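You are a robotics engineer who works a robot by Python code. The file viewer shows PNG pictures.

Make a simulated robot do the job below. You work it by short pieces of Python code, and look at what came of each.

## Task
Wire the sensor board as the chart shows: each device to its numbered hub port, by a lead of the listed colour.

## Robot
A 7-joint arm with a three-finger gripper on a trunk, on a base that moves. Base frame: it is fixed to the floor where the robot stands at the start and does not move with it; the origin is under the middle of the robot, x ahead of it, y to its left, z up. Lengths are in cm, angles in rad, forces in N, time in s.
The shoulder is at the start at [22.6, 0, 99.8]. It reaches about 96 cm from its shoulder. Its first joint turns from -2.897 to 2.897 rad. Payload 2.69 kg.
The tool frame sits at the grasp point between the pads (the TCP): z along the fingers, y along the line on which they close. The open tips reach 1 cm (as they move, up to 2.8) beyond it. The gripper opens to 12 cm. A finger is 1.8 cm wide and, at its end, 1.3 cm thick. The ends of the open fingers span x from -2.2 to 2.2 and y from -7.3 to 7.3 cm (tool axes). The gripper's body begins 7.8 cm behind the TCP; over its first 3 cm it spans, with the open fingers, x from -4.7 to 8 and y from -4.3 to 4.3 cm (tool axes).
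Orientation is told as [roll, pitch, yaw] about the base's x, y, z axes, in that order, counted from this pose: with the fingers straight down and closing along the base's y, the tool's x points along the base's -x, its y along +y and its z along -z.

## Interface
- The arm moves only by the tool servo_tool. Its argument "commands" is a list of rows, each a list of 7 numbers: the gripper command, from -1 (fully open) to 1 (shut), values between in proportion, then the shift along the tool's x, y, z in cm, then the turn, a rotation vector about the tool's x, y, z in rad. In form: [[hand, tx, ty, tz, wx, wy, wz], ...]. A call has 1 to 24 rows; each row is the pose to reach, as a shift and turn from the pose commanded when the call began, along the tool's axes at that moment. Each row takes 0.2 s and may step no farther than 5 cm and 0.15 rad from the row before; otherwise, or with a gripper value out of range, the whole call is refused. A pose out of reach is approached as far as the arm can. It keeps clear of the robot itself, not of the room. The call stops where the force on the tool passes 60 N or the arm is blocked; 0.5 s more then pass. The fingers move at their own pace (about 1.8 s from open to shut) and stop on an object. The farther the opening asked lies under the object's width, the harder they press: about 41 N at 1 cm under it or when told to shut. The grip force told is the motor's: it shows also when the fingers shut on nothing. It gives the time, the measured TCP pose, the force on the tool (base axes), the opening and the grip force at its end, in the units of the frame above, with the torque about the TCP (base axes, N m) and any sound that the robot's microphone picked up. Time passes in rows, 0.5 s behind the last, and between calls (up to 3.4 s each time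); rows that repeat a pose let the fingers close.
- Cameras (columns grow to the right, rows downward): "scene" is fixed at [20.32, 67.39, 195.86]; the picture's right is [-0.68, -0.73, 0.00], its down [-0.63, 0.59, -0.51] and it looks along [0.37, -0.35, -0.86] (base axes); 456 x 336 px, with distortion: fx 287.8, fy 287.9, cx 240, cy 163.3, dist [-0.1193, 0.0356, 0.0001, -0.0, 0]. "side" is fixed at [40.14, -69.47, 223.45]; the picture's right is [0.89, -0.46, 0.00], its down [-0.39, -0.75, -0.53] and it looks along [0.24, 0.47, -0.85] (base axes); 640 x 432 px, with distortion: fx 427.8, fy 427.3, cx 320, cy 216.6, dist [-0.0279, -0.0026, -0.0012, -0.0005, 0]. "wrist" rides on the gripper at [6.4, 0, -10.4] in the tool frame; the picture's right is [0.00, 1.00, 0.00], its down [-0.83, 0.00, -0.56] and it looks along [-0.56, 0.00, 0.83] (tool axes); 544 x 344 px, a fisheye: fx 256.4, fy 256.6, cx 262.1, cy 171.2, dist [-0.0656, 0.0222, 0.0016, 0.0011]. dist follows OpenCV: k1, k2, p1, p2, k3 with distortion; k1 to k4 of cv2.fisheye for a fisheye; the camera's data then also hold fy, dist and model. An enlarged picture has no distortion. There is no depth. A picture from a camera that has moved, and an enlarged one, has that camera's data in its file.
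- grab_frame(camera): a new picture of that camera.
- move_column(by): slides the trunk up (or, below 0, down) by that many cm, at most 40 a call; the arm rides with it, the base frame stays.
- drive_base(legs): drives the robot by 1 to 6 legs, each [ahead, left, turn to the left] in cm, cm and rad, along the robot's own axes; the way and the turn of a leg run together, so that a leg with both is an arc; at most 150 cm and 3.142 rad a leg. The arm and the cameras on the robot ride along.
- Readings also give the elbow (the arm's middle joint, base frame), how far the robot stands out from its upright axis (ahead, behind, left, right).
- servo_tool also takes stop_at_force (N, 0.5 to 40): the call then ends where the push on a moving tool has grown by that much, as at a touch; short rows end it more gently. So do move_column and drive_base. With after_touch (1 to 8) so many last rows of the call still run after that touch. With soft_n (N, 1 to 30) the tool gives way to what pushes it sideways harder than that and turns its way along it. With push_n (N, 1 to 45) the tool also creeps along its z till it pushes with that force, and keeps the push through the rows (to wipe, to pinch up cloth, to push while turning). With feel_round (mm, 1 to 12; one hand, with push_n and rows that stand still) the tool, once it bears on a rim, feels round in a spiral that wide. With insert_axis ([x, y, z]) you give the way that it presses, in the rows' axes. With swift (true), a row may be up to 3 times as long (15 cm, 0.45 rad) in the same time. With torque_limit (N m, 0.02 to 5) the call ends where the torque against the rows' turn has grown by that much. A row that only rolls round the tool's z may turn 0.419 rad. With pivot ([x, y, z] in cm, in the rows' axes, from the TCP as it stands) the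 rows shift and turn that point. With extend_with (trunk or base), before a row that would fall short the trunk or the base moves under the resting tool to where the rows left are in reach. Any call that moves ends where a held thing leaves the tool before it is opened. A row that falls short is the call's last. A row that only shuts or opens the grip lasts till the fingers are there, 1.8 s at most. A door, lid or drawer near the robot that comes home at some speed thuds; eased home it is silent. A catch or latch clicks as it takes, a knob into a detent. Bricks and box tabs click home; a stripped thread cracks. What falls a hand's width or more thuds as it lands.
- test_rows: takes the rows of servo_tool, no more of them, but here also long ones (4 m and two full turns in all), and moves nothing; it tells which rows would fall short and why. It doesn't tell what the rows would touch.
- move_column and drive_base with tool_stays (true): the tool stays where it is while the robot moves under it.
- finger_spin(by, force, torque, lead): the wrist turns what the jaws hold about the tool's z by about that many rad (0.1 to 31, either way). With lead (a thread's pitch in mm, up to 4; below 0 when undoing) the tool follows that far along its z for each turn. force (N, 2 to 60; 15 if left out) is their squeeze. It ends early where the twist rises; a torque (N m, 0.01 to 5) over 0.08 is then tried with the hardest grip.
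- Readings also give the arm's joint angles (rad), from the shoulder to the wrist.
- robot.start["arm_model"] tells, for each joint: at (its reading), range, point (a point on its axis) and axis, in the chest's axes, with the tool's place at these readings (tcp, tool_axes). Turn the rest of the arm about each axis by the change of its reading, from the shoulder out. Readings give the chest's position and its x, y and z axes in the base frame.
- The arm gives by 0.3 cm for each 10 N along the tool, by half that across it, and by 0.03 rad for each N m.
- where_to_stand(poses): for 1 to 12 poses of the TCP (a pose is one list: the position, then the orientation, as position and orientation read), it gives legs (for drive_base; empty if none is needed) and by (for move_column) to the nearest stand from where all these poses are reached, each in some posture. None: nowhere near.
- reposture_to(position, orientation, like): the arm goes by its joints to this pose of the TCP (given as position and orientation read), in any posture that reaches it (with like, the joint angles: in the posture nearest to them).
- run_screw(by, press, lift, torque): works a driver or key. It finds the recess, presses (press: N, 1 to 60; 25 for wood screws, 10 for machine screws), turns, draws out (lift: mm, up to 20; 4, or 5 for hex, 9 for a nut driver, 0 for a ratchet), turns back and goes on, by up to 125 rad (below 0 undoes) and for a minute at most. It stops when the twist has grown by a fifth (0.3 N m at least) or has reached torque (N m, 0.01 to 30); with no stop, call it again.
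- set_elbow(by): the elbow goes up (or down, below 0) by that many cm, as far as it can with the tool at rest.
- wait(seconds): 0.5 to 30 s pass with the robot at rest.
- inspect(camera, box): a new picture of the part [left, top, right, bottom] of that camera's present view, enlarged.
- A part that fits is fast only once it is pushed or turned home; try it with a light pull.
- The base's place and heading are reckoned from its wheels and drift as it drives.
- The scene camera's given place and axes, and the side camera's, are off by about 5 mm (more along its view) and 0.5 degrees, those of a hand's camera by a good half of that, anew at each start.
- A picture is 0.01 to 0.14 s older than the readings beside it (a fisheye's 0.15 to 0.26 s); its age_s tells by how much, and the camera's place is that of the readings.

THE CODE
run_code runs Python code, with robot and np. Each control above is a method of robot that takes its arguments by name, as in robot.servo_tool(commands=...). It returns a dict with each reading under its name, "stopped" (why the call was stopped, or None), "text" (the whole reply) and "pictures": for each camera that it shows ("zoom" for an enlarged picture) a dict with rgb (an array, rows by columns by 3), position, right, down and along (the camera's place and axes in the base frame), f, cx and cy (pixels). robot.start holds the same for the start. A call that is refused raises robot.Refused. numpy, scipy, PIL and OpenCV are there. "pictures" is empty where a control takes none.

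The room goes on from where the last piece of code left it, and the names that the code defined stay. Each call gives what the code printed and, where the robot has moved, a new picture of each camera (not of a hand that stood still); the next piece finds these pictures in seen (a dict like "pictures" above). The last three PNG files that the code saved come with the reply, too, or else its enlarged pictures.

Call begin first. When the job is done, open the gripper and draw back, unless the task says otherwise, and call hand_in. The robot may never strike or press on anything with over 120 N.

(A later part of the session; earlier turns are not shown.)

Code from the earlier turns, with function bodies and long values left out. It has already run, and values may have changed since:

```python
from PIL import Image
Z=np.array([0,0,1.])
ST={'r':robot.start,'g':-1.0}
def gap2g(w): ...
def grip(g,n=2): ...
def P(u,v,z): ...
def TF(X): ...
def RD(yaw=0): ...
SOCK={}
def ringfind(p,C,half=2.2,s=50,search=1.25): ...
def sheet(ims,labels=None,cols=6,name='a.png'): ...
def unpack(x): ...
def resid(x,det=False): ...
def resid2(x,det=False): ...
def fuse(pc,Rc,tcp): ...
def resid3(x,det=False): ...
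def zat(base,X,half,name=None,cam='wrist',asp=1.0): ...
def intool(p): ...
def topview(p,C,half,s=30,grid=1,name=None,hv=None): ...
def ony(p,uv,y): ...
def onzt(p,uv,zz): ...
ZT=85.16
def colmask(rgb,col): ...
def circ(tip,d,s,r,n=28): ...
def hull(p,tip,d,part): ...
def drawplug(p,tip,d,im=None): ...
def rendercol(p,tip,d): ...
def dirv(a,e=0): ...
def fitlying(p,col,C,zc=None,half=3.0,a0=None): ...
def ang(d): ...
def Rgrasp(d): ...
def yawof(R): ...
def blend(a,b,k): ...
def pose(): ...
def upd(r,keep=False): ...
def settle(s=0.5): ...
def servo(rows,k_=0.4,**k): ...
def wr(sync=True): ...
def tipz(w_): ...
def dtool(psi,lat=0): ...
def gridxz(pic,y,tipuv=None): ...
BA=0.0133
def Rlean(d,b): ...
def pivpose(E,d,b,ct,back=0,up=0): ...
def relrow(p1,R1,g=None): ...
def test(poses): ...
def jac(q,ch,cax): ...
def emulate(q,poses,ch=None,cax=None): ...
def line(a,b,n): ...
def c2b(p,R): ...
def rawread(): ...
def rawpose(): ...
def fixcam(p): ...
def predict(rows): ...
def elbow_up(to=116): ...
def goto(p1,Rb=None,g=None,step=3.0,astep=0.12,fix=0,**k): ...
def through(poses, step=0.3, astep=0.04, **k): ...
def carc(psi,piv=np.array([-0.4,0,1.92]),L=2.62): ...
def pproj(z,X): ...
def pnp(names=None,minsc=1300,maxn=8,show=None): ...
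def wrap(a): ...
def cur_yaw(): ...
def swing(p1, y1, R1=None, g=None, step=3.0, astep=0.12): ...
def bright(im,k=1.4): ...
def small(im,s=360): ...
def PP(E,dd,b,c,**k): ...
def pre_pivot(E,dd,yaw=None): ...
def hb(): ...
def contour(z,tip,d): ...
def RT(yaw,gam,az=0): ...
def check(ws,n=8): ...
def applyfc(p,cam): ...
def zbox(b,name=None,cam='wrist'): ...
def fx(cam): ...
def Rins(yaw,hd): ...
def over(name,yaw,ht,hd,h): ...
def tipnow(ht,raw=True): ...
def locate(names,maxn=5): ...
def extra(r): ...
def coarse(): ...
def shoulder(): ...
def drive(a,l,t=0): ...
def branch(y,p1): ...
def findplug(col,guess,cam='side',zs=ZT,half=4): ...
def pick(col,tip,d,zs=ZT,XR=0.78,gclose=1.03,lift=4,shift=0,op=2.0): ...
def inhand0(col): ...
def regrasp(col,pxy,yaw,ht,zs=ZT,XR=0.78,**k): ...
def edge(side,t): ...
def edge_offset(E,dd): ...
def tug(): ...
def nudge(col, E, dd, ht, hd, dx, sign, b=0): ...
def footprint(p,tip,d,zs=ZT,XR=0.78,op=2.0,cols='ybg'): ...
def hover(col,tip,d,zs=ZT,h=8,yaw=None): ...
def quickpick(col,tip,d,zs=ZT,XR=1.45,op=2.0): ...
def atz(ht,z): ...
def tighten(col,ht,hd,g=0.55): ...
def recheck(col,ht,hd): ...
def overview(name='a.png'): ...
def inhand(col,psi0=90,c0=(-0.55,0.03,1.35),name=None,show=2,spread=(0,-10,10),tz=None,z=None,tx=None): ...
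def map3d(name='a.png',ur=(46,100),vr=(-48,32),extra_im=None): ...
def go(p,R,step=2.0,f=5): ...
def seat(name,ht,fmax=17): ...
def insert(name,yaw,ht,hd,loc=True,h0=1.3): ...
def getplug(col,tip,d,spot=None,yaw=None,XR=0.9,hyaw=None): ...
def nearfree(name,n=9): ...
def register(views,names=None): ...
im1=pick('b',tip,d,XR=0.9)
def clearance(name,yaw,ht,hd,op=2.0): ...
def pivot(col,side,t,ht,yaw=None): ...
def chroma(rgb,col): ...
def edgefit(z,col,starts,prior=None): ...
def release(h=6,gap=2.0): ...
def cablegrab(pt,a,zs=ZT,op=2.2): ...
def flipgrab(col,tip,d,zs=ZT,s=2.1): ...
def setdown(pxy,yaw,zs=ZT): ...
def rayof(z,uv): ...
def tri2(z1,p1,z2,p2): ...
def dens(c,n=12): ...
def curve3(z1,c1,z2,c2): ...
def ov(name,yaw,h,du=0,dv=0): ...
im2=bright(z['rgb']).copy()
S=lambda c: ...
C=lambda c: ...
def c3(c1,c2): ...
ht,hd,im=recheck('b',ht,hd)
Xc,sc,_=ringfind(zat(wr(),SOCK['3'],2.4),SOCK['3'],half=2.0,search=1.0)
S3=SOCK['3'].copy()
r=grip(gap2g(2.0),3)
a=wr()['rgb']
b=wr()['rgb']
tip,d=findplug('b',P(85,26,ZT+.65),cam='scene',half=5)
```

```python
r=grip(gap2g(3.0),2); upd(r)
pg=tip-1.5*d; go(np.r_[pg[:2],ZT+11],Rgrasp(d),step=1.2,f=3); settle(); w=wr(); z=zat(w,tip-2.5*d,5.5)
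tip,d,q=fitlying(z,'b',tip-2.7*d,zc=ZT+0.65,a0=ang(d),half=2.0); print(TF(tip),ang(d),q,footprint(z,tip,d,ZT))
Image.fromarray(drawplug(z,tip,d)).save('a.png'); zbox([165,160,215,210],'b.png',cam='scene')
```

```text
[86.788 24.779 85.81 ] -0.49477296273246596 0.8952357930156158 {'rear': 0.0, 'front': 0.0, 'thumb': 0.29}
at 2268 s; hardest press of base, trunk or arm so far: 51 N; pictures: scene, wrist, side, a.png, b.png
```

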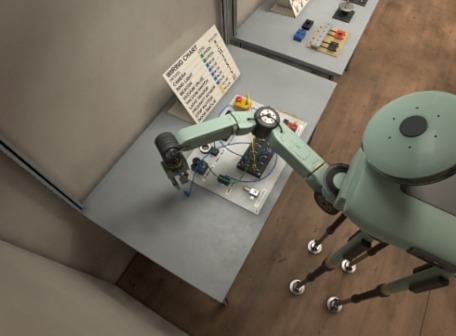

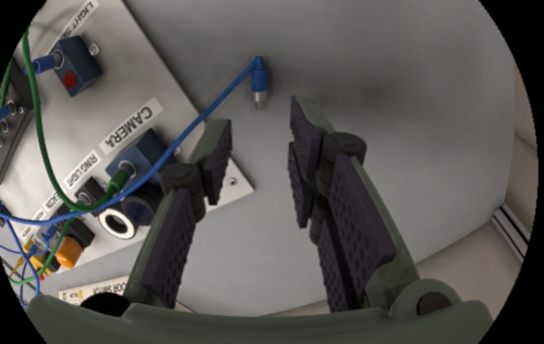

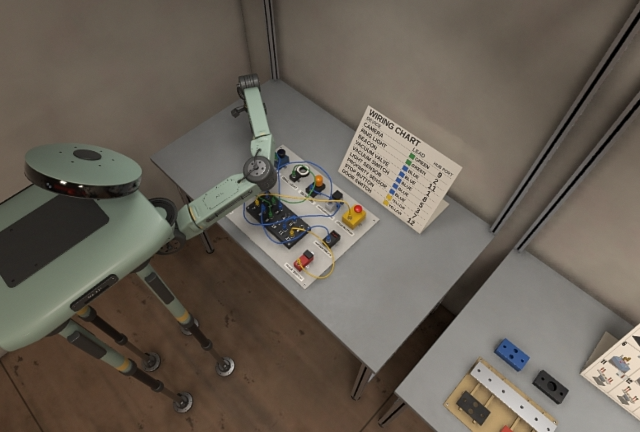

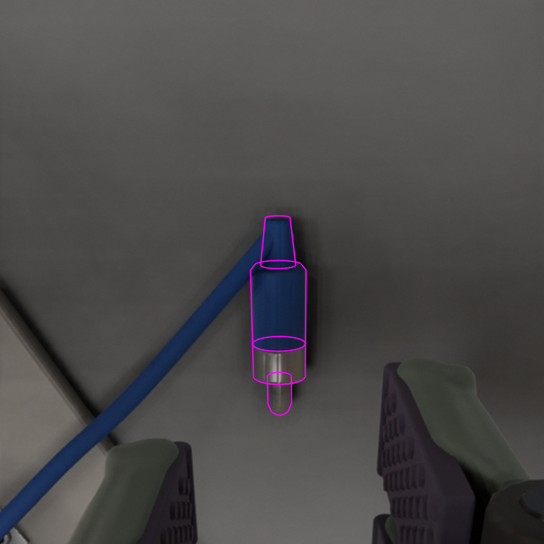

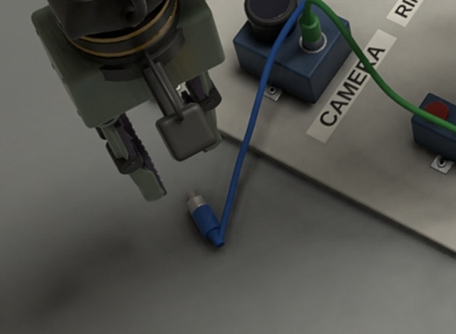

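```python
print(footprint(z,tip,d,ZT,XR=2.15,op=1.9))
pg=tip-(3.6-2.15)*d
go(np.r_[pg[:2],ZT+7],Rgrasp(d),step=1.0,f=3); grip(gap2g(1.9),2); settle()
go(np.r_[pg[:2],ZT+3.6],Rgrasp(d),step=0.6,f=2.5); settle()
w=wr(); z=zat(w,tip-2.3*d,4.0); t2,d2,q=fitlying(z,'b',tip-2.7*d,zc=ZT+0.65,a0=ang(d),half=1.0); print(TF(t2),ang(d2),q)
Image.fromarray(drawplug(z,t2,d2)).save('a.png'); zbox([165,160,215,210],'b.png',cam='scene')
```

```text
{'rear': 0.0, 'front': 0.0, 'thumb': 0.14}
[87.006 25.13  85.81 ] -0.5072481040962478 0.878567680413222
at 2274 s; hardest press of base, trunk or arm so far: 51 N; pictures: scene, wrist, side, a.png, b.png
```

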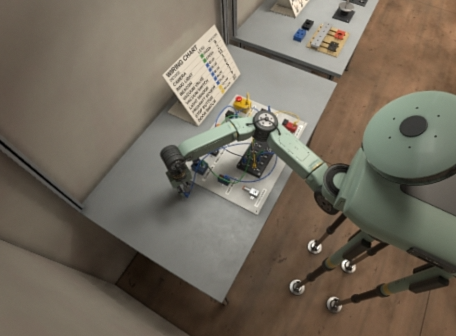

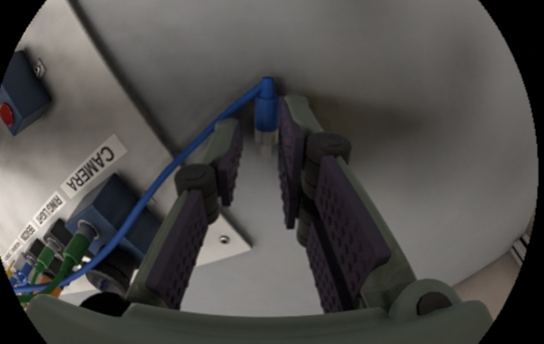

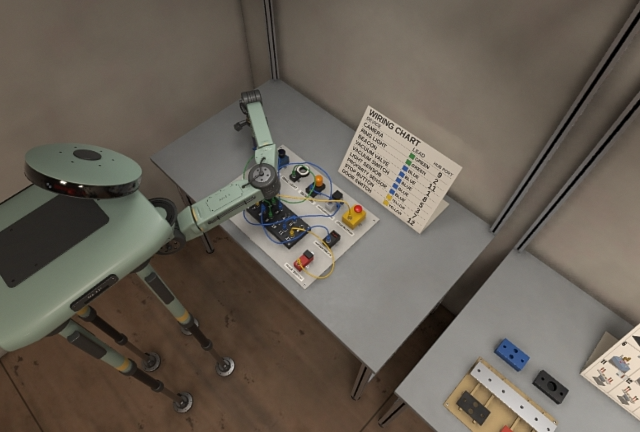

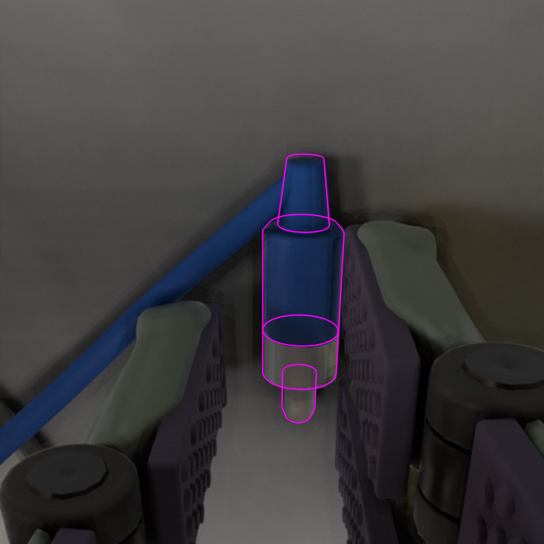

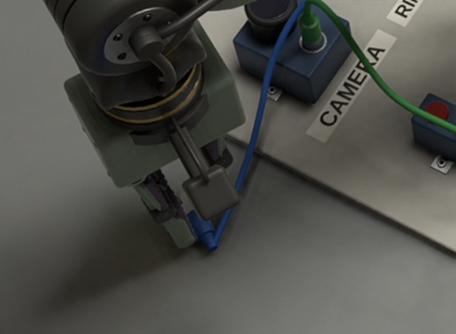

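```python
tip,d=t2,d2; pg=tip-(3.6-2.2)*d
go(np.r_[pg[:2],ZT+3.5],Rgrasp(d),step=0.4,f=2.5)
r=servo([[ST['g'],0,0,0.1*k,0,0,0] for k in range(1,14)],stop_at_force=2.5); print('touch at %.2f'%(pose()[0][2]-ZT),r['stopped'] is not None); settle()
a=bright(zbox([202,70,322,190])['rgb'])
r=grip(gap2g(0.85),4); upd(r); print('closed',r['finger_gap'],r['gripper_force']); p,R=pose(); goto(p+Z*1.5,step=0.6); settle()
b=bright(zbox([202,70,322,190])['rgb']); sheet([a,b])
```

```text
touch at 2.88 True
closed 1.28 15.4
at 2280 s; hardest press of base, trunk or arm so far: 51 N; pictures: scene, wrist, side, a.png
```

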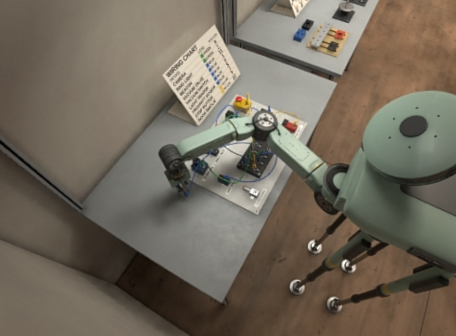

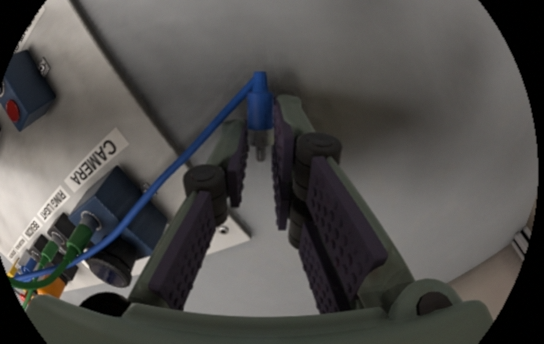

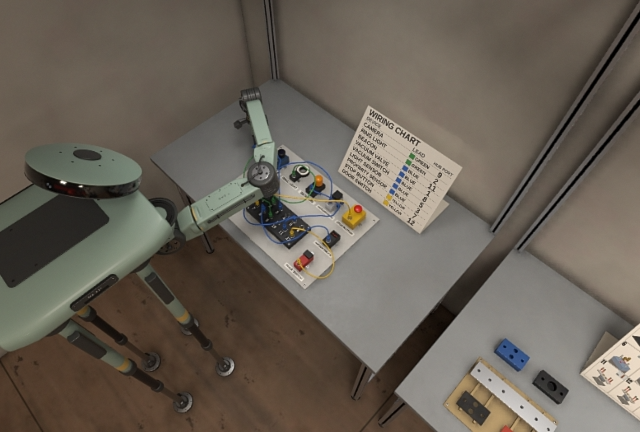

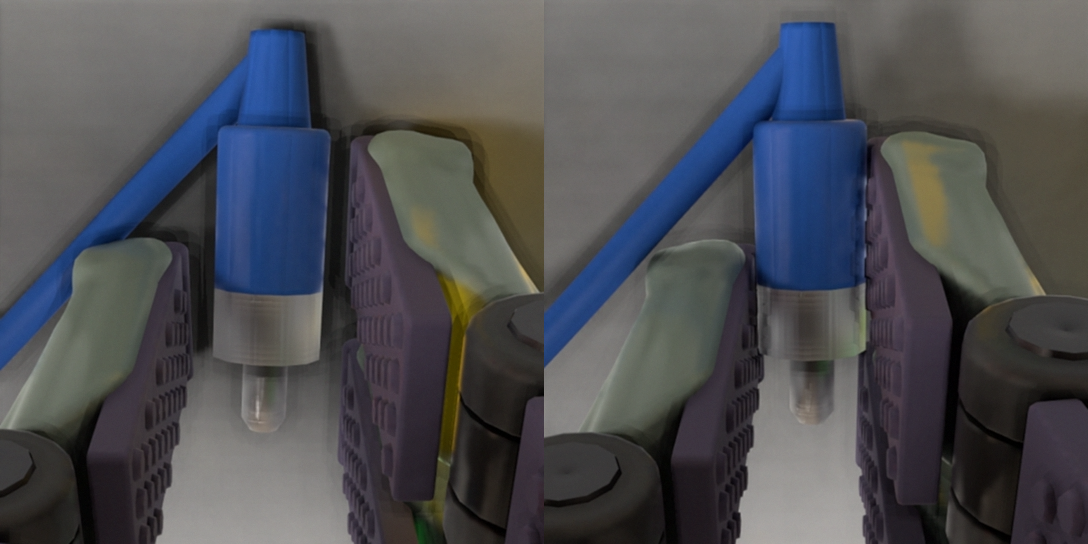

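```python
goto(P(82.5,31.5,ZT+4.4),RD(0.8),step=0.5,astep=0.07); r=settle(); print(r['finger_gap'],r['force'],r['joint angles'][6])
im1=regrasp('b',P(82.5,31.5,0),0.8,np.array([-1.4,0,2.2]),XR=0.92)
settle(); ht,hd,im2=inhand0('b'); sheet([small(im1,400),small(im2,400)])
```

```text
1.28 [-0.6, -0.1, 0.7] -2.733
code22:44: RuntimeWarning: invalid value encountered in scalar divide
  tip,d=un(o.x); q=-o.fun/rendercol(p,tip,d).sum()
relaid [86.702 36.718 85.81 ] 2.05 nan
  >> out of reach, approached as far as the arm can: row 1 (row 1: joint 7 at its end (1 is at the shoulder); short by 0.5 cm and 0.087 rad)
  >> out of reach, approached as far as the arm can: row 1 (row 1: joint 7 at its end (1 is at the shoulder); short by 0.6 cm and 0.105 rad)
  >> out of reach, approached as far as the arm can: row 1 (row 1: joint 7 at its end (1 is at the shoulder); short by 0.5 cm and 0.105 rad)
  >> out of reach, approached as far as the arm can: row 1 (row 1: joint 7 at its end (1 is at the shoulder); short by 0.6 cm and 0.105 rad)
SHORT 4.975696940054139 1.0044093503384899 [0.265, 1.644, -1.405, 1.421, -1.522, 1.744, -3.011]
Traceback (most recent call last):
  File "code187", line 2, in <module>
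    im1=regrasp('b',P(82.5,31.5,0),0.8,np.array([-1.4,0,2.2]),XR=0.92)
  File "code54", line 6, in regrasp
    return pick(col,tip,d,zs,XR,**k)
  File "code53", line 5, in pick
    if q<0.8 or np.linalg.norm(t2-tip)>0.8: Image.fromarray(im).save('a.png'); raise RuntimeError('poor fit %.2f'%q)
                                                                               ^^^^^^^^^^^^^^^^^^^^^^^^^^^^^^^^^^^^^
RuntimeError: poor fit nan
at 2300 s; hardest press of base, trunk or arm so far: 51 N; pictures: scene, wrist, side, a.png
```

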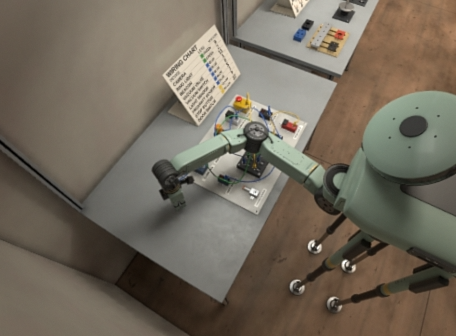

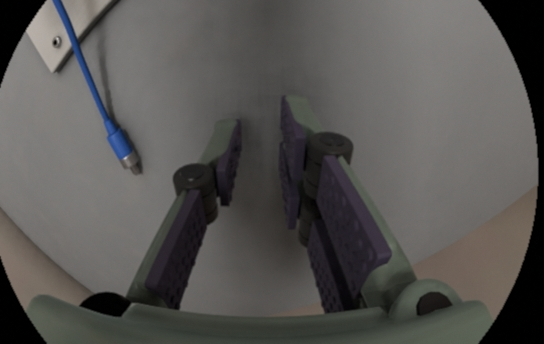

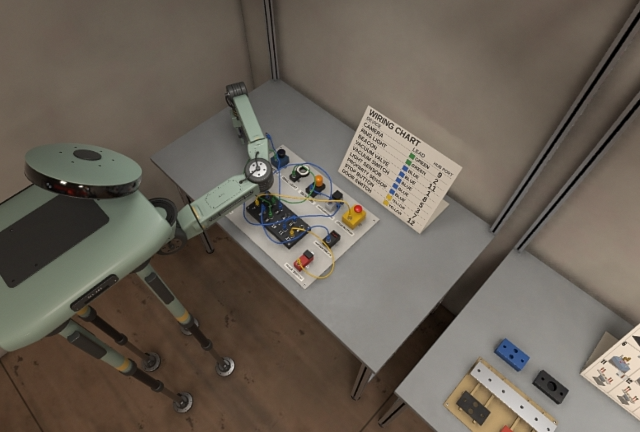

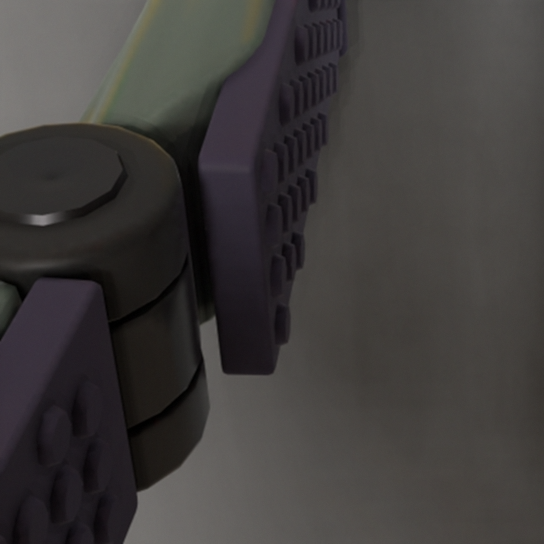

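```python
r=settle(); upd(r); p,R=pose(); print(TF(p),cur_yaw())
w=wr()
z=zbox([85,105,165,185]); o_,dd_=rayof(z,(272,272)); g=o_+dd_*(ZT+.65-o_[2])/dd_[2]; print(TF(g))
z=zat(w,g,5); tip,d,q=fitlying(z,'b',g,zc=ZT+.65,half=2.5); print(TF(tip),ang(d),q)
Image.fromarray(drawplug(z,tip,d)).save('a.png')
goto(p+Z*6,step=1.5); settle(); zbox([150,130,230,210],'b.png',cam='scene')
```

```text
[83.755 31.658 89.514] 1.0482661404394964
[92.502 27.667 85.81 ]
[93.053 30.425 85.81 ] 1.3680274141852933 0.889148219532883
Traceback (most recent call last):
  File "code188", line 6, in <module>
    goto(p+Z*6,step=1.5); settle(); zbox([150,130,230,210],'b.png',cam='scene')
    ~~~~^^^^^^^^^^^^^^^^
  File "code29", line 30, in goto
    if low[0]==0: raise RuntimeError('elbow too low %s'%pr[0][1])
                  ^^^^^^^^^^^^^^^^^^^^^^^^^^^^^^^^^^^^^^^^^^^^^^^
RuntimeError: elbow too low [ 63.562  21.798 104.691]
at 2301 s; hardest press of base, trunk or arm so far: 51 N; pictures: scene, wrist, side, a.png
```

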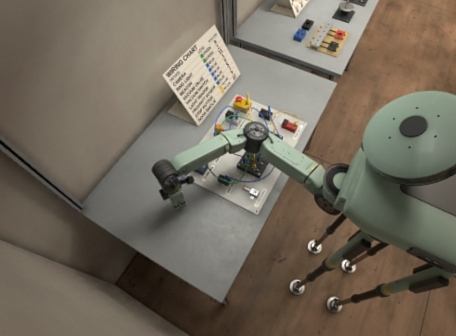

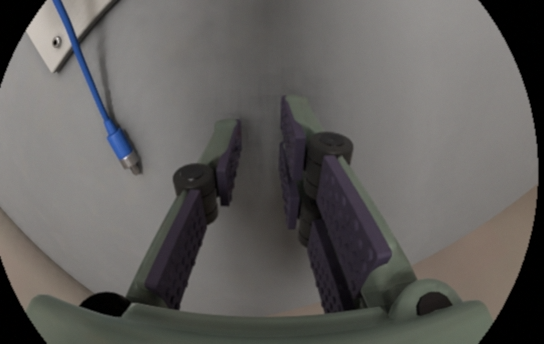

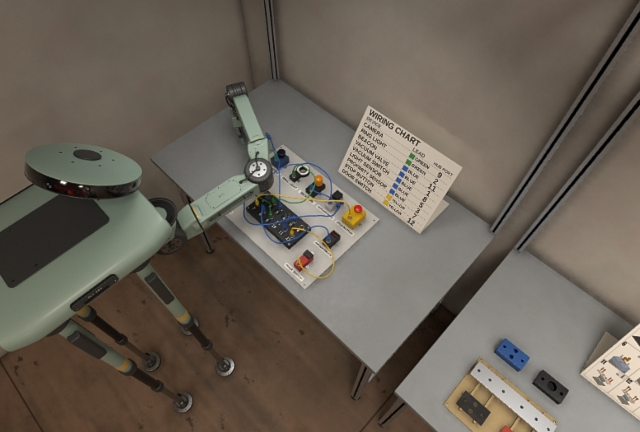

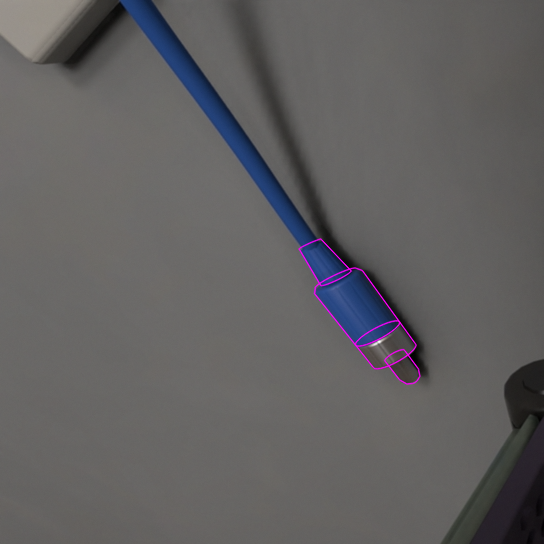

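```python
print(ST['r']['elbow'],TF(np.array(ST['r']['elbow'])),ST['r']['joint angles'])
r=servo([[ST['g'],0,0,-0.8*k,0,0,0.14*k] for k in range(1,7)]); print(r['joint angles'],r['elbow'],cur_yaw())
elbow_up(118); r=settle(); print(r['joint angles'],r['elbow'],r['force'])
zbox([160,110,300,230],'b.png',cam='scene'); zbox([225,110,355,245],'c.png',cam='side')
```

```text
[63.44, 21.1, 107.02] [ 66.856   0.34  107.02 ] [0.265, 1.644, -1.405, 1.421, -1.522, 1.744, -3.011]
[0.258, 1.77, -1.424, 1.379, -1.401, 1.745, -2.183] [62.91, 21.28, 111.37] 0.2062657113303903
[0.265, 1.962, -1.662, 1.381, -1.171, 1.557, -2.239] [60.9, 20.73, 117.22] [-0.7, 0.4, -0.5]
at 2304 s; hardest press of base, trunk or arm so far: 51 N; pictures: scene, wrist, side, b.png, c.png
```

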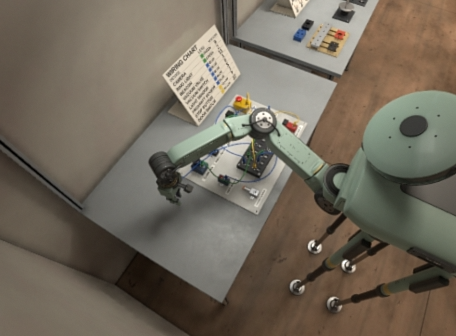

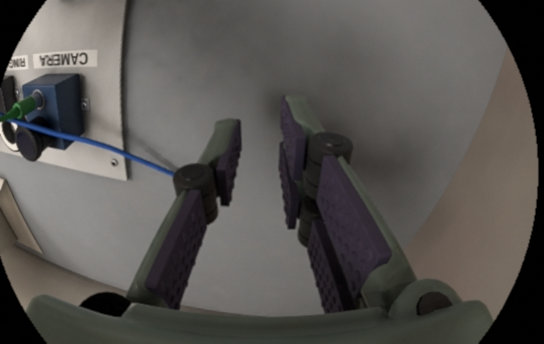

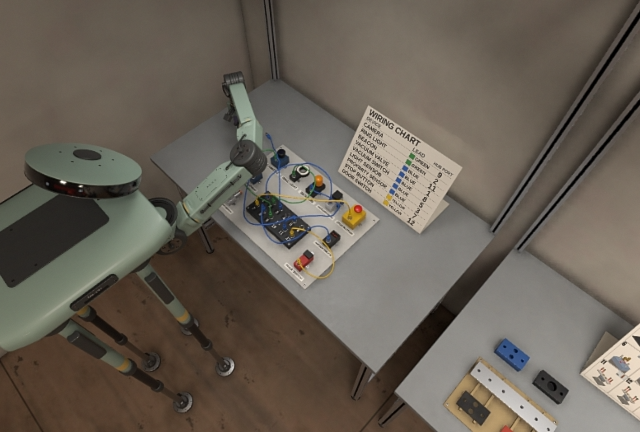

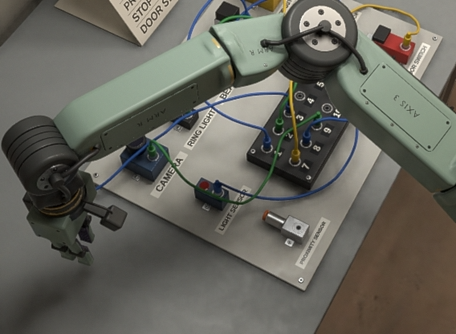

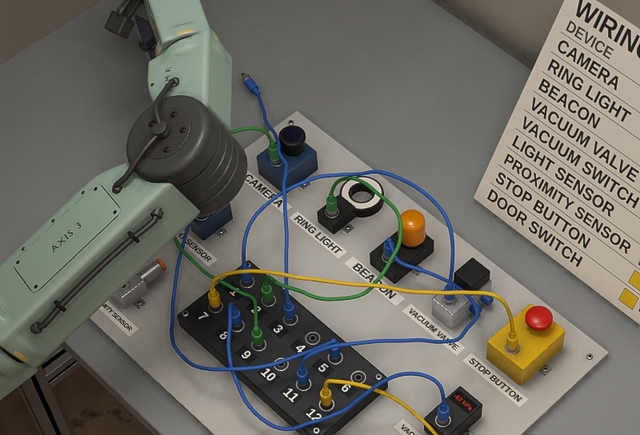

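```python
tip,d=findplug('b',tip-2.3*d,cam='side',half=3)
y1=ang(d)-2*np.pi; pg=tip-2.7*d
ws=[(P(84,34,102),RD(y)) for y in (-0.8,-2.0,-3.2,-4.2)]+[(np.r_[pg[:2],ZT+14],RD(y1)),(np.r_[pg[:2],ZT+2.6],RD(y1))]
check(ws); print(y1)
```

```text
find [93.121 30.437 85.81 ] 1.36 0.87
0 q [ 0.16  2.11 -1.74  1.2  -1.01  1.63 -1.32] elb [ 63.   5. 122.] minz 118 err 0.00 wrist [ 84.  34. 126.]
1 q [ 0.14  2.16 -1.82  1.2  -0.93  1.58 -0.15] elb [ 62.   5. 123.] minz 122 err 0.01 wrist [ 84.  34. 126.]
2 q [ 0.14  2.16 -1.83  1.2  -0.93  1.58  1.05] elb [ 62.   5. 123.] minz 123 err 0.01 wrist [ 84.  34. 126.]
3 q [ 0.14  2.16 -1.82  1.2  -0.93  1.58  2.05] elb [ 62.   5. 123.] minz 123 err 0.00 wrist [ 84.  34. 126.]
4 q [ 0.11  2.08 -1.99  0.92 -0.92  1.58  2.5 ] elb [ 64.   6. 120.] minz 120 err 0.00 wrist [ 93.  28. 123.]
5 q [ 0.15  1.97 -2.05  1.08 -0.98  1.38  2.57] elb [ 65.   5. 116.] minz 116 err 0.00 wrist [ 93.  28. 111.]
-4.923641264225354
at 2304 s; hardest press of base, trunk or arm so far: 51 N; pictures: 2762_zoom.png
```

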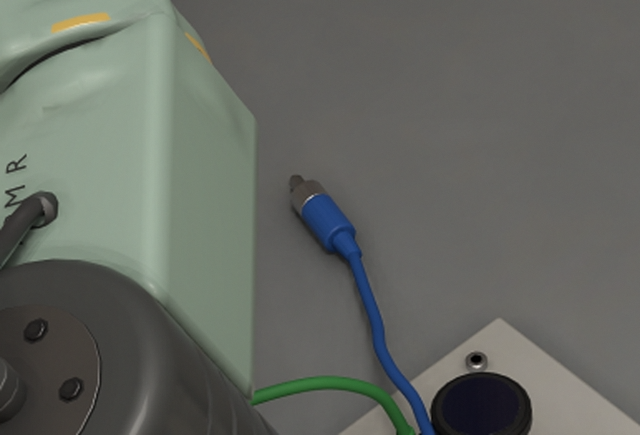

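```python
goto(P(84,36,103),RD(0.0)); swing(P(86,36,103),y1); print(cur_yaw(),ST['r']['joint angles'])
ht,hd=getplug('b',tip,d,hyaw=y1,XR=0.9)
```

```text
-4.923352425242802 [0.037, 2.075, -1.756, 1.005, -1.052, 1.691, 2.747]
hover [93.102 30.474 85.81 ] 1.363 0.9 {'rear': 0.0, 'front': 0.0, 'thumb': 0.0} q7 2.594
touch at 2.61 [0.7, 0.4, 0.5] True
 at table: ex 0.06 ey 0.07 dang -0.00 q 0.92
closed 1.27 8.7 [-0.4, -0.2, 0.0]
lifted 1.27 8.8 [0.1, 0.1, 0.0]
  flat fit 50.3 c [0.021 0.006 1.975] psi 0.4 tip [-2.679  0.039  1.995]
at 2330 s; hardest press of base, trunk or arm so far: 51 N; pictures: scene, wrist, side, a.png
```

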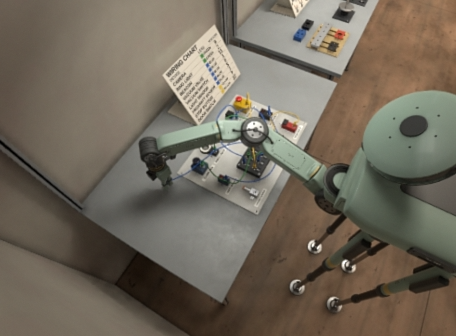

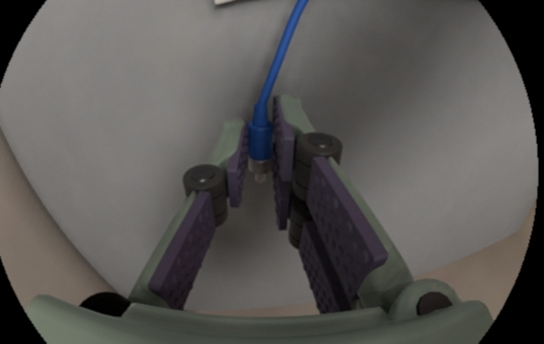

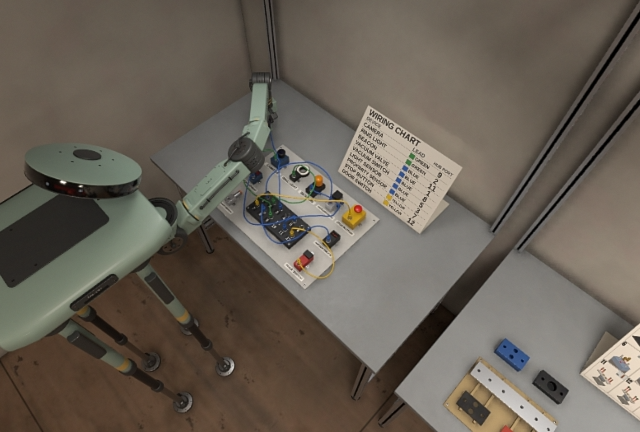

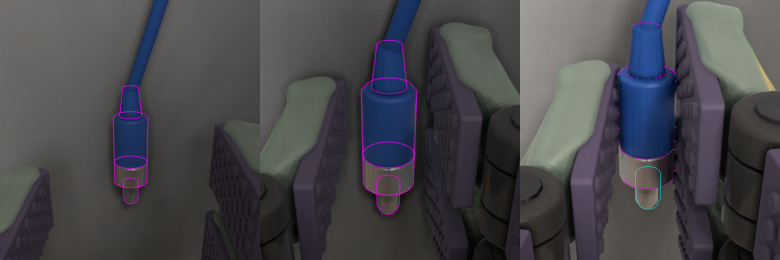

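```python
r=goto(P(89,25,99),RD(y1),step=0.6); print(r['finger_gap'],r['gripper_force'],r['force'])
r=goto(P(86,24,107),RD(y1),step=0.6); print(r['finger_gap'],r['gripper_force'],r['force']); settle()
za=zbox([225,110,355,245],'b.png',cam='side'); zb=zbox([160,110,300,230],'c.png',cam='scene')
```

```text
1.27 8.5 [0.5, -0.2, -0.3]
1.27 8.3 [-0.5, 0.2, 0.1]
at 2338 s; hardest press of base, trunk or arm so far: 51 N; pictures: scene, wrist, side, b.png, c.png
```

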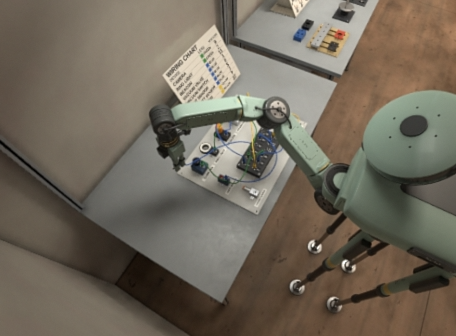

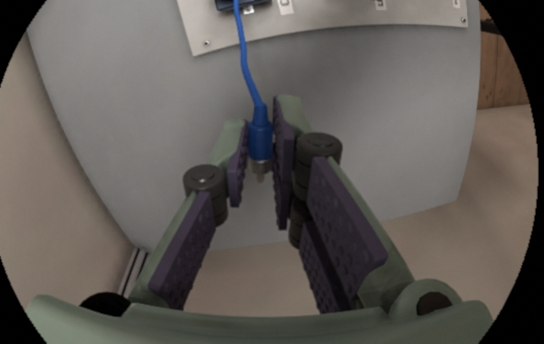

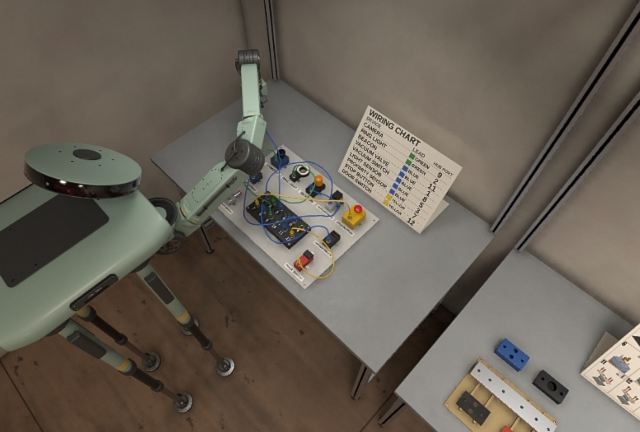

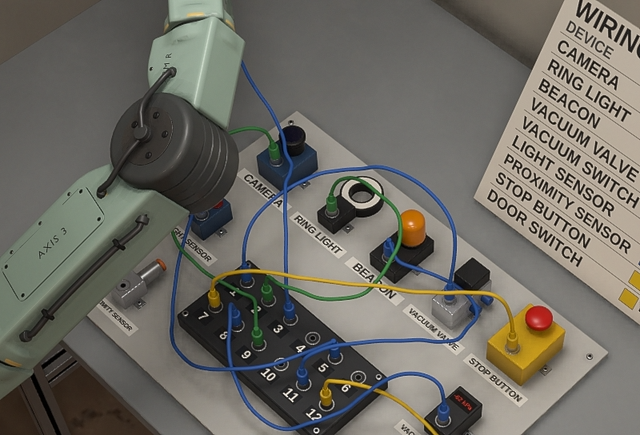

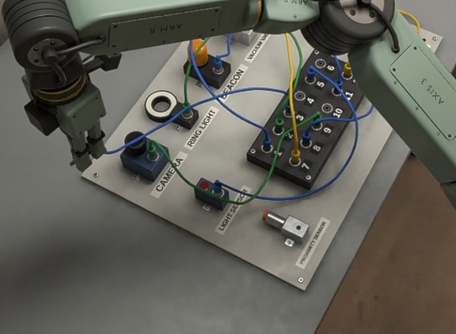

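```python
r=goto(P(72,26,108),RD(-4.3),step=0.7,astep=0.04); print(r['finger_gap'],r['gripper_force'],r['force']); settle(); a=wr()['rgb']
r=goto(P(62,28,104),RD(-3.5),step=0.7,astep=0.05); print(r['finger_gap'],r['gripper_force'],r['force']); settle(); b=wr()['rgb']
r=goto(P(60,27,94),RD(-3.1),step=0.6,astep=0.05); print(r['finger_gap'],r['gripper_force'],r['force']); settle()
Image.fromarray(np.vstack([a,b])).save('a.png'); zb=zbox([180,125,300,235],'c.png',cam='scene'); za=zbox([170,110,330,245],'b.png',cam='side')
```

```text
1.27 9.6 [-0.2, -0.2, 0.5]
1.27 9.0 [0.2, -0.3, 0.1]
1.35 8.0 [-0.2, -0.2, -0.4]
at 2353 s; hardest press of base, trunk or arm so far: 51 N; pictures: scene, wrist, side, a.png, c.png, b.png
```

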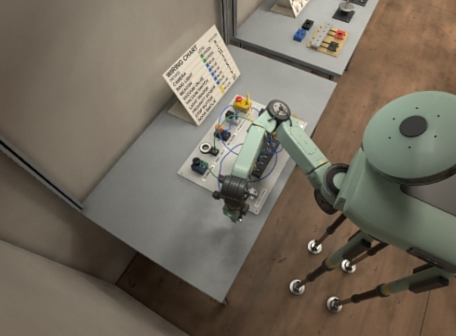

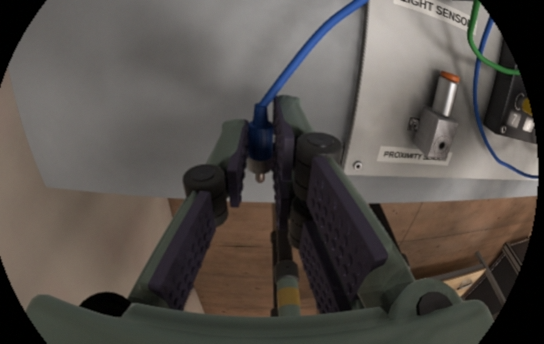

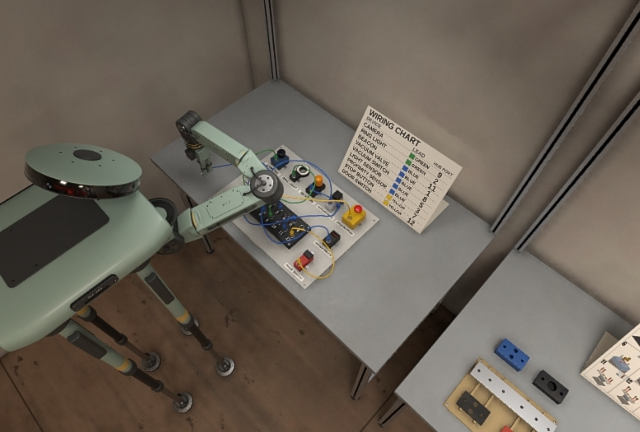

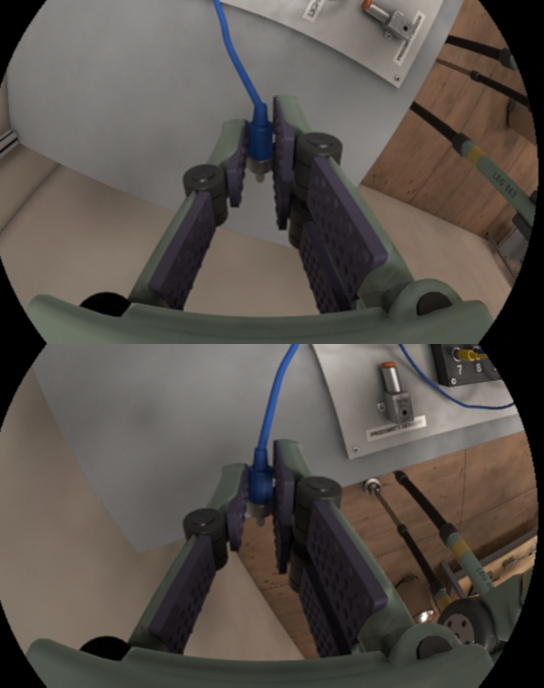

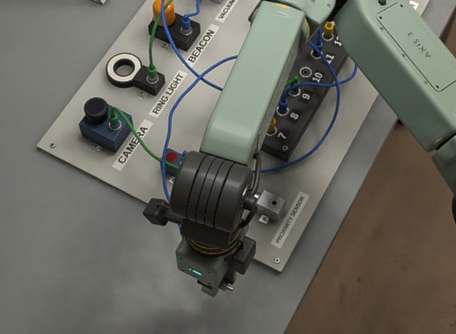

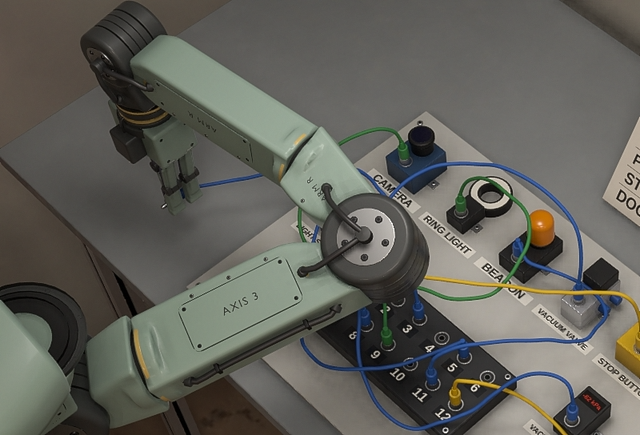

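```python
goto(P(59.5,24,92.3),RD(-2.4),step=0.5,astep=0.05); settle(); a=wr()['rgb']
r=goto(P(59,23,92.3),RD(-1.57+BA),step=0.5,astep=0.05); r=settle(); print(r['finger_gap'],r['gripper_force'],r['force'])
ht,hd,im=inhand0('b'); Image.fromarray(im).save('a.png'); Image.fromarray(a).save('b.png'); zbox([195,145,285,230],'c.png',cam='scene')
```

```text
1.29 8.6 [0.1, -0.3, 0.1]
  flat fit 50.4 c [0.004 0.011 1.977] psi -0.2 tip [-2.695  0.028  1.97 ]
at 2363 s; hardest press of base, trunk or arm so far: 51 N; pictures: scene, wrist, side, a.png, b.png, c.png
```

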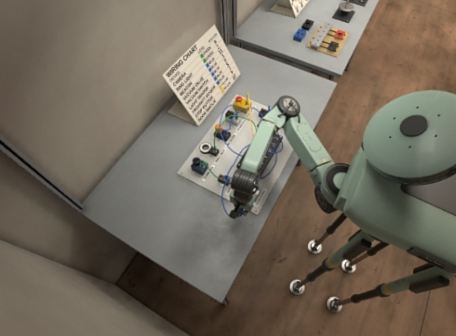

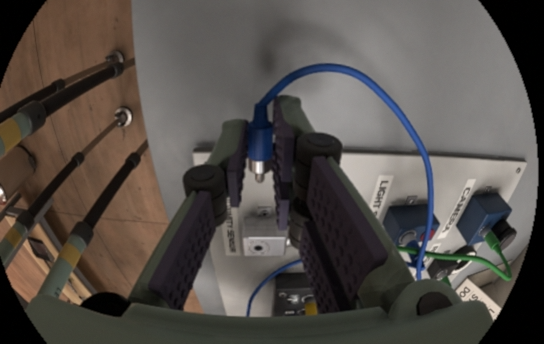

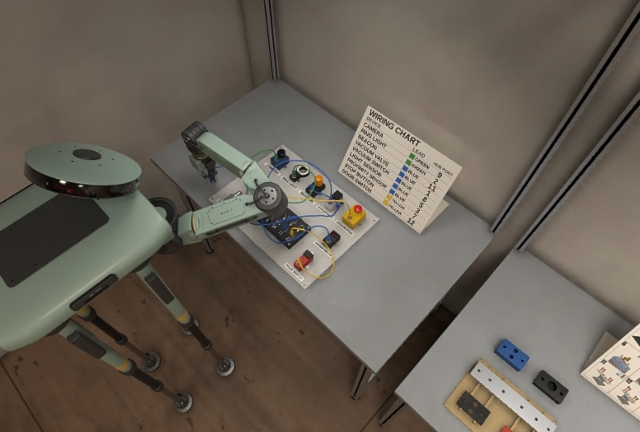

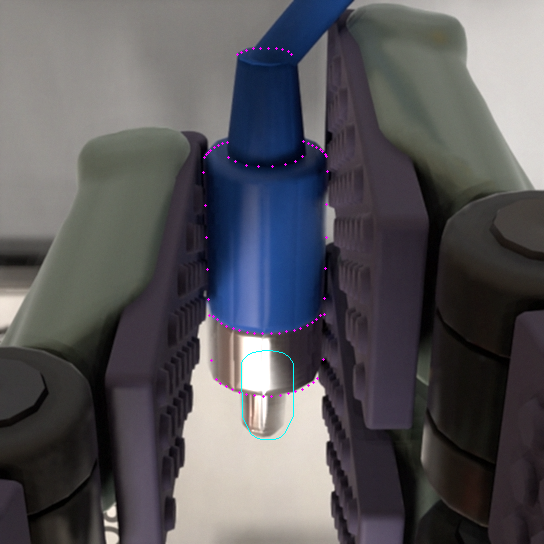

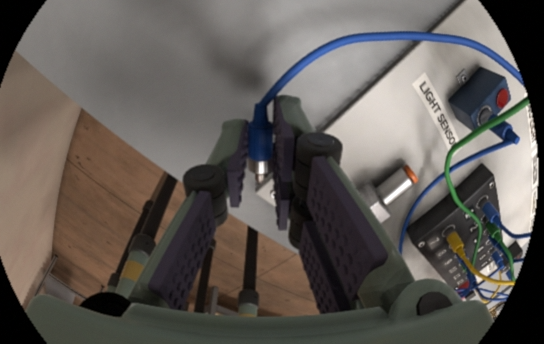

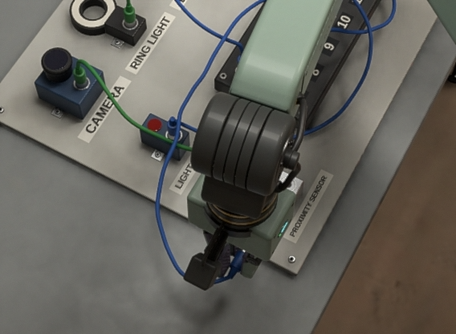

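```python
ht,hd=pivot('b','L',59,ht,yaw=-1.57+BA)
```

```text
edge off 0.04 strength 0.16 elbow 111.23
  fit 39.9 c [-0.182  0.01   1.685] psi 47.4 lat 0.2 tip [-2.011  0.021  3.671]
xe -0.84 target 79 dx 0.70
forces [[-2.5, 5.9, 0.1], [-1.7, 5.5, 0.9], [-1.3, 4.3, 0.6], [-2.5, 4.4, 0.5]] 1.29 10.1
  fit 42.2 c [-0.552  0.022  1.396] psi 80.5 lat -0.3 tip [-0.996  0.01   4.059]
at 2390 s; hardest press of base, trunk or arm so far: 51 N; pictures: scene, wrist, side, a.png
```

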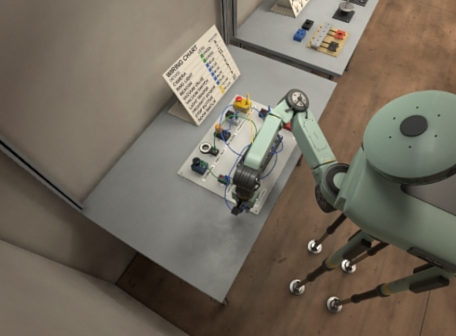

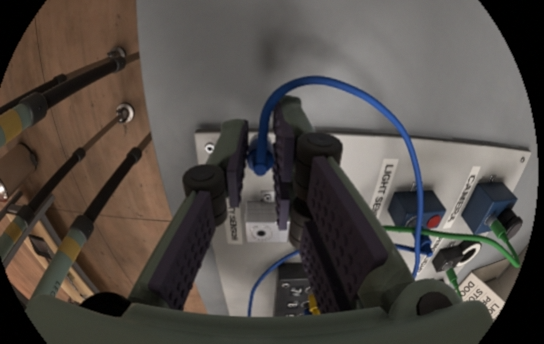

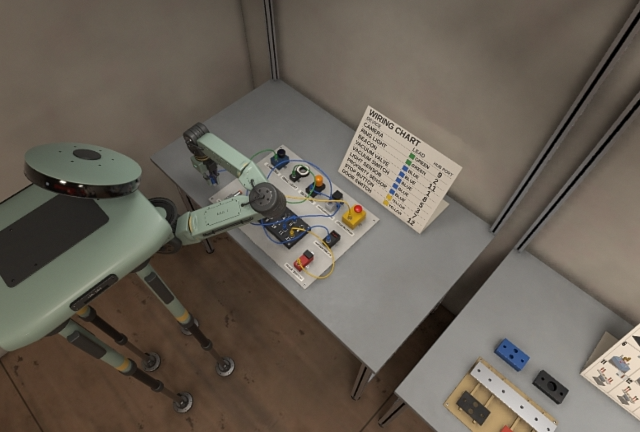

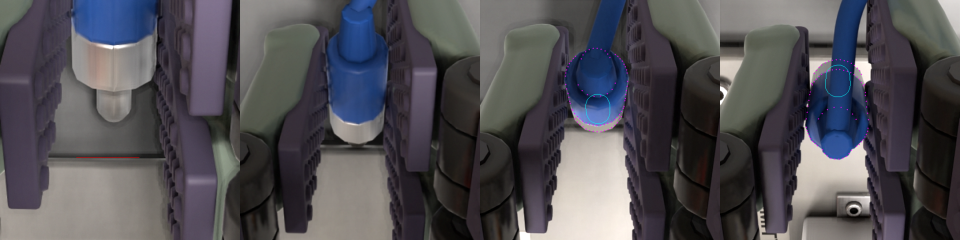

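```python
ht,hd,im=tighten('b',ht,hd,g=0.45)
go(P(59,20,97),RD(-2.0),step=1.0,f=3)
go(*ov('prox',-2.6,5.0),step=1.0,f=3); settle()
h2,d2_,im2=recheck('b',ht,hd)
Xc,sc,_=ringfind(zat(wr(),SOCK['prox'],2.4),SOCK['prox'],half=2.0,search=1.0); print('ring off',TF(Xc-SOCK['prox']),sc)
sheet([small(im,400),small(im2,400)]); zbox([205,155,285,225],'c.png',cam='scene'); zbox([185,140,275,220],'b.png',cam='side')
print(clearance('prox',-2.6,ht,hd))
```

```text
fit 40.2 c [-0.539  0.023  1.371] psi 80.4 lat -0.2 tip [-0.988  0.015  4.034]
gap 1.29 28.3
  fit 36.3 c [-0.538  0.026  1.362] psi 80.1 lat 0.1 tip [-1.001  0.03   4.022]
gap 1.29 28.1
ring off [-0.016 -0.041  0.   ] 1894.113037109375
(8.05, '7')
at 2397 s; hardest press of base, trunk or arm so far: 51 N; pictures: scene, wrist, side, a.png, c.png, b.png
```

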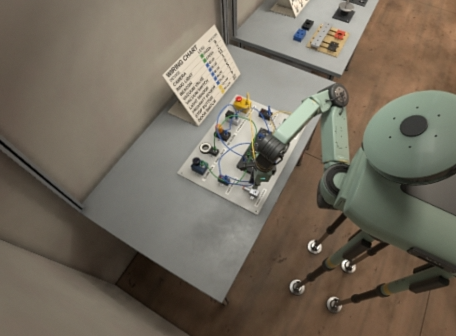

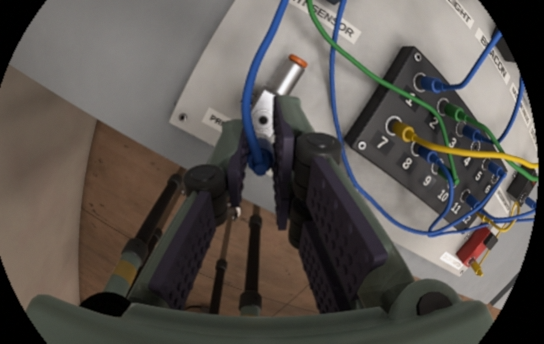

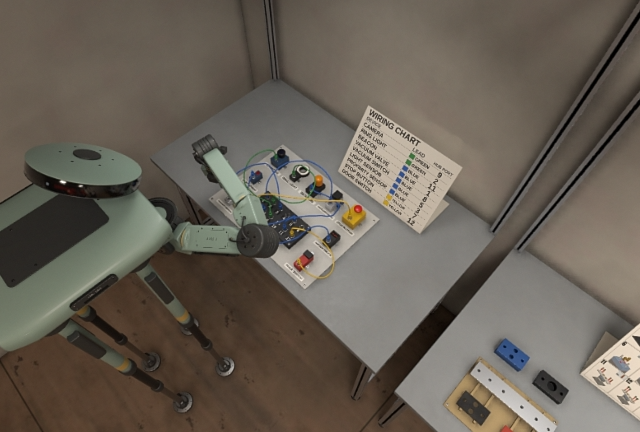

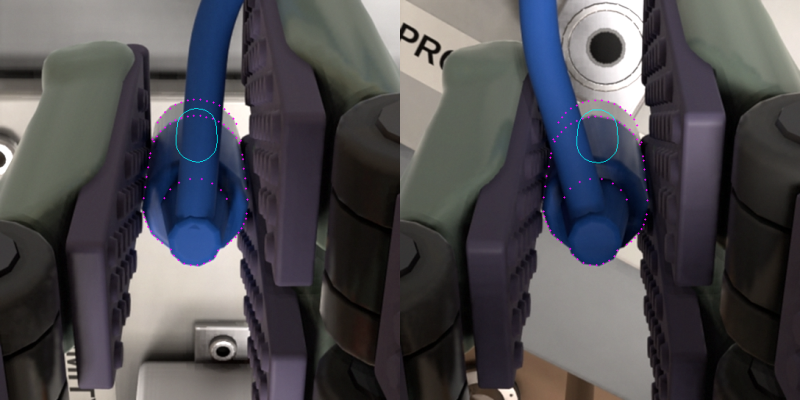

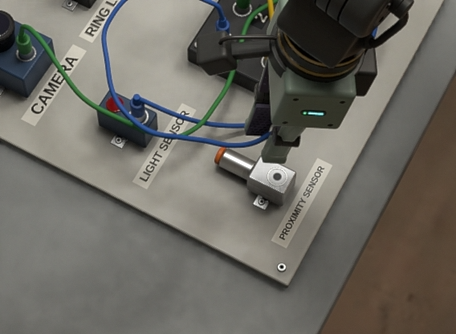

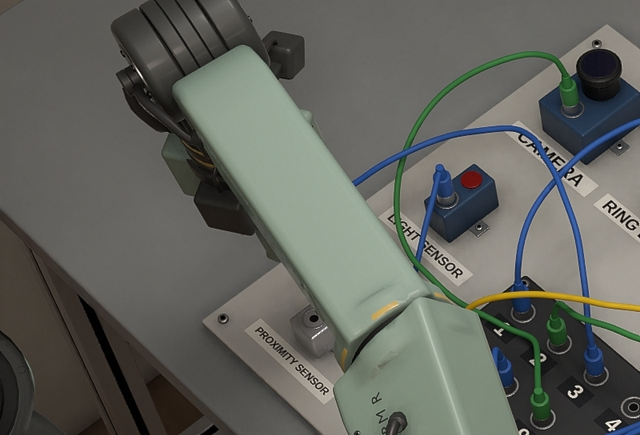

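```python
ht=(ht+h2)/2; hd=(hd+d2_)/2; hd/=np.linalg.norm(hd)
SOCK['prox']=Xc.copy()
insert('prox',-2.55,ht,hd,loc=False)
zbox([192,80,332,220],'a.png'); zbox([230,170,275,210],'c.png',cam='scene')
```

```text
first stop [-2.5, 2.1, -0.4] [ 0.051 -0.075 -0.207] []
Traceback (most recent call last):
  File "code197", line 3, in <module>
    insert('prox',-2.55,ht,hd,loc=False)
    ~~~~~~^^^^^^^^^^^^^^^^^^^^^^^^^^^^^^
  File "code74", line 18, in insert
    if e[2]>-0.22: zbox([192,90,332,230],'a.png'); raise RuntimeError('not in the hole')
                                                   ^^^^^^^^^^^^^^^^^^^^^^^^^^^^^^^^^^^^^
RuntimeError: not in the hole
at 2403 s; hardest press of base, trunk or arm so far: 51 N; pictures: scene, wrist, side, a.png
```

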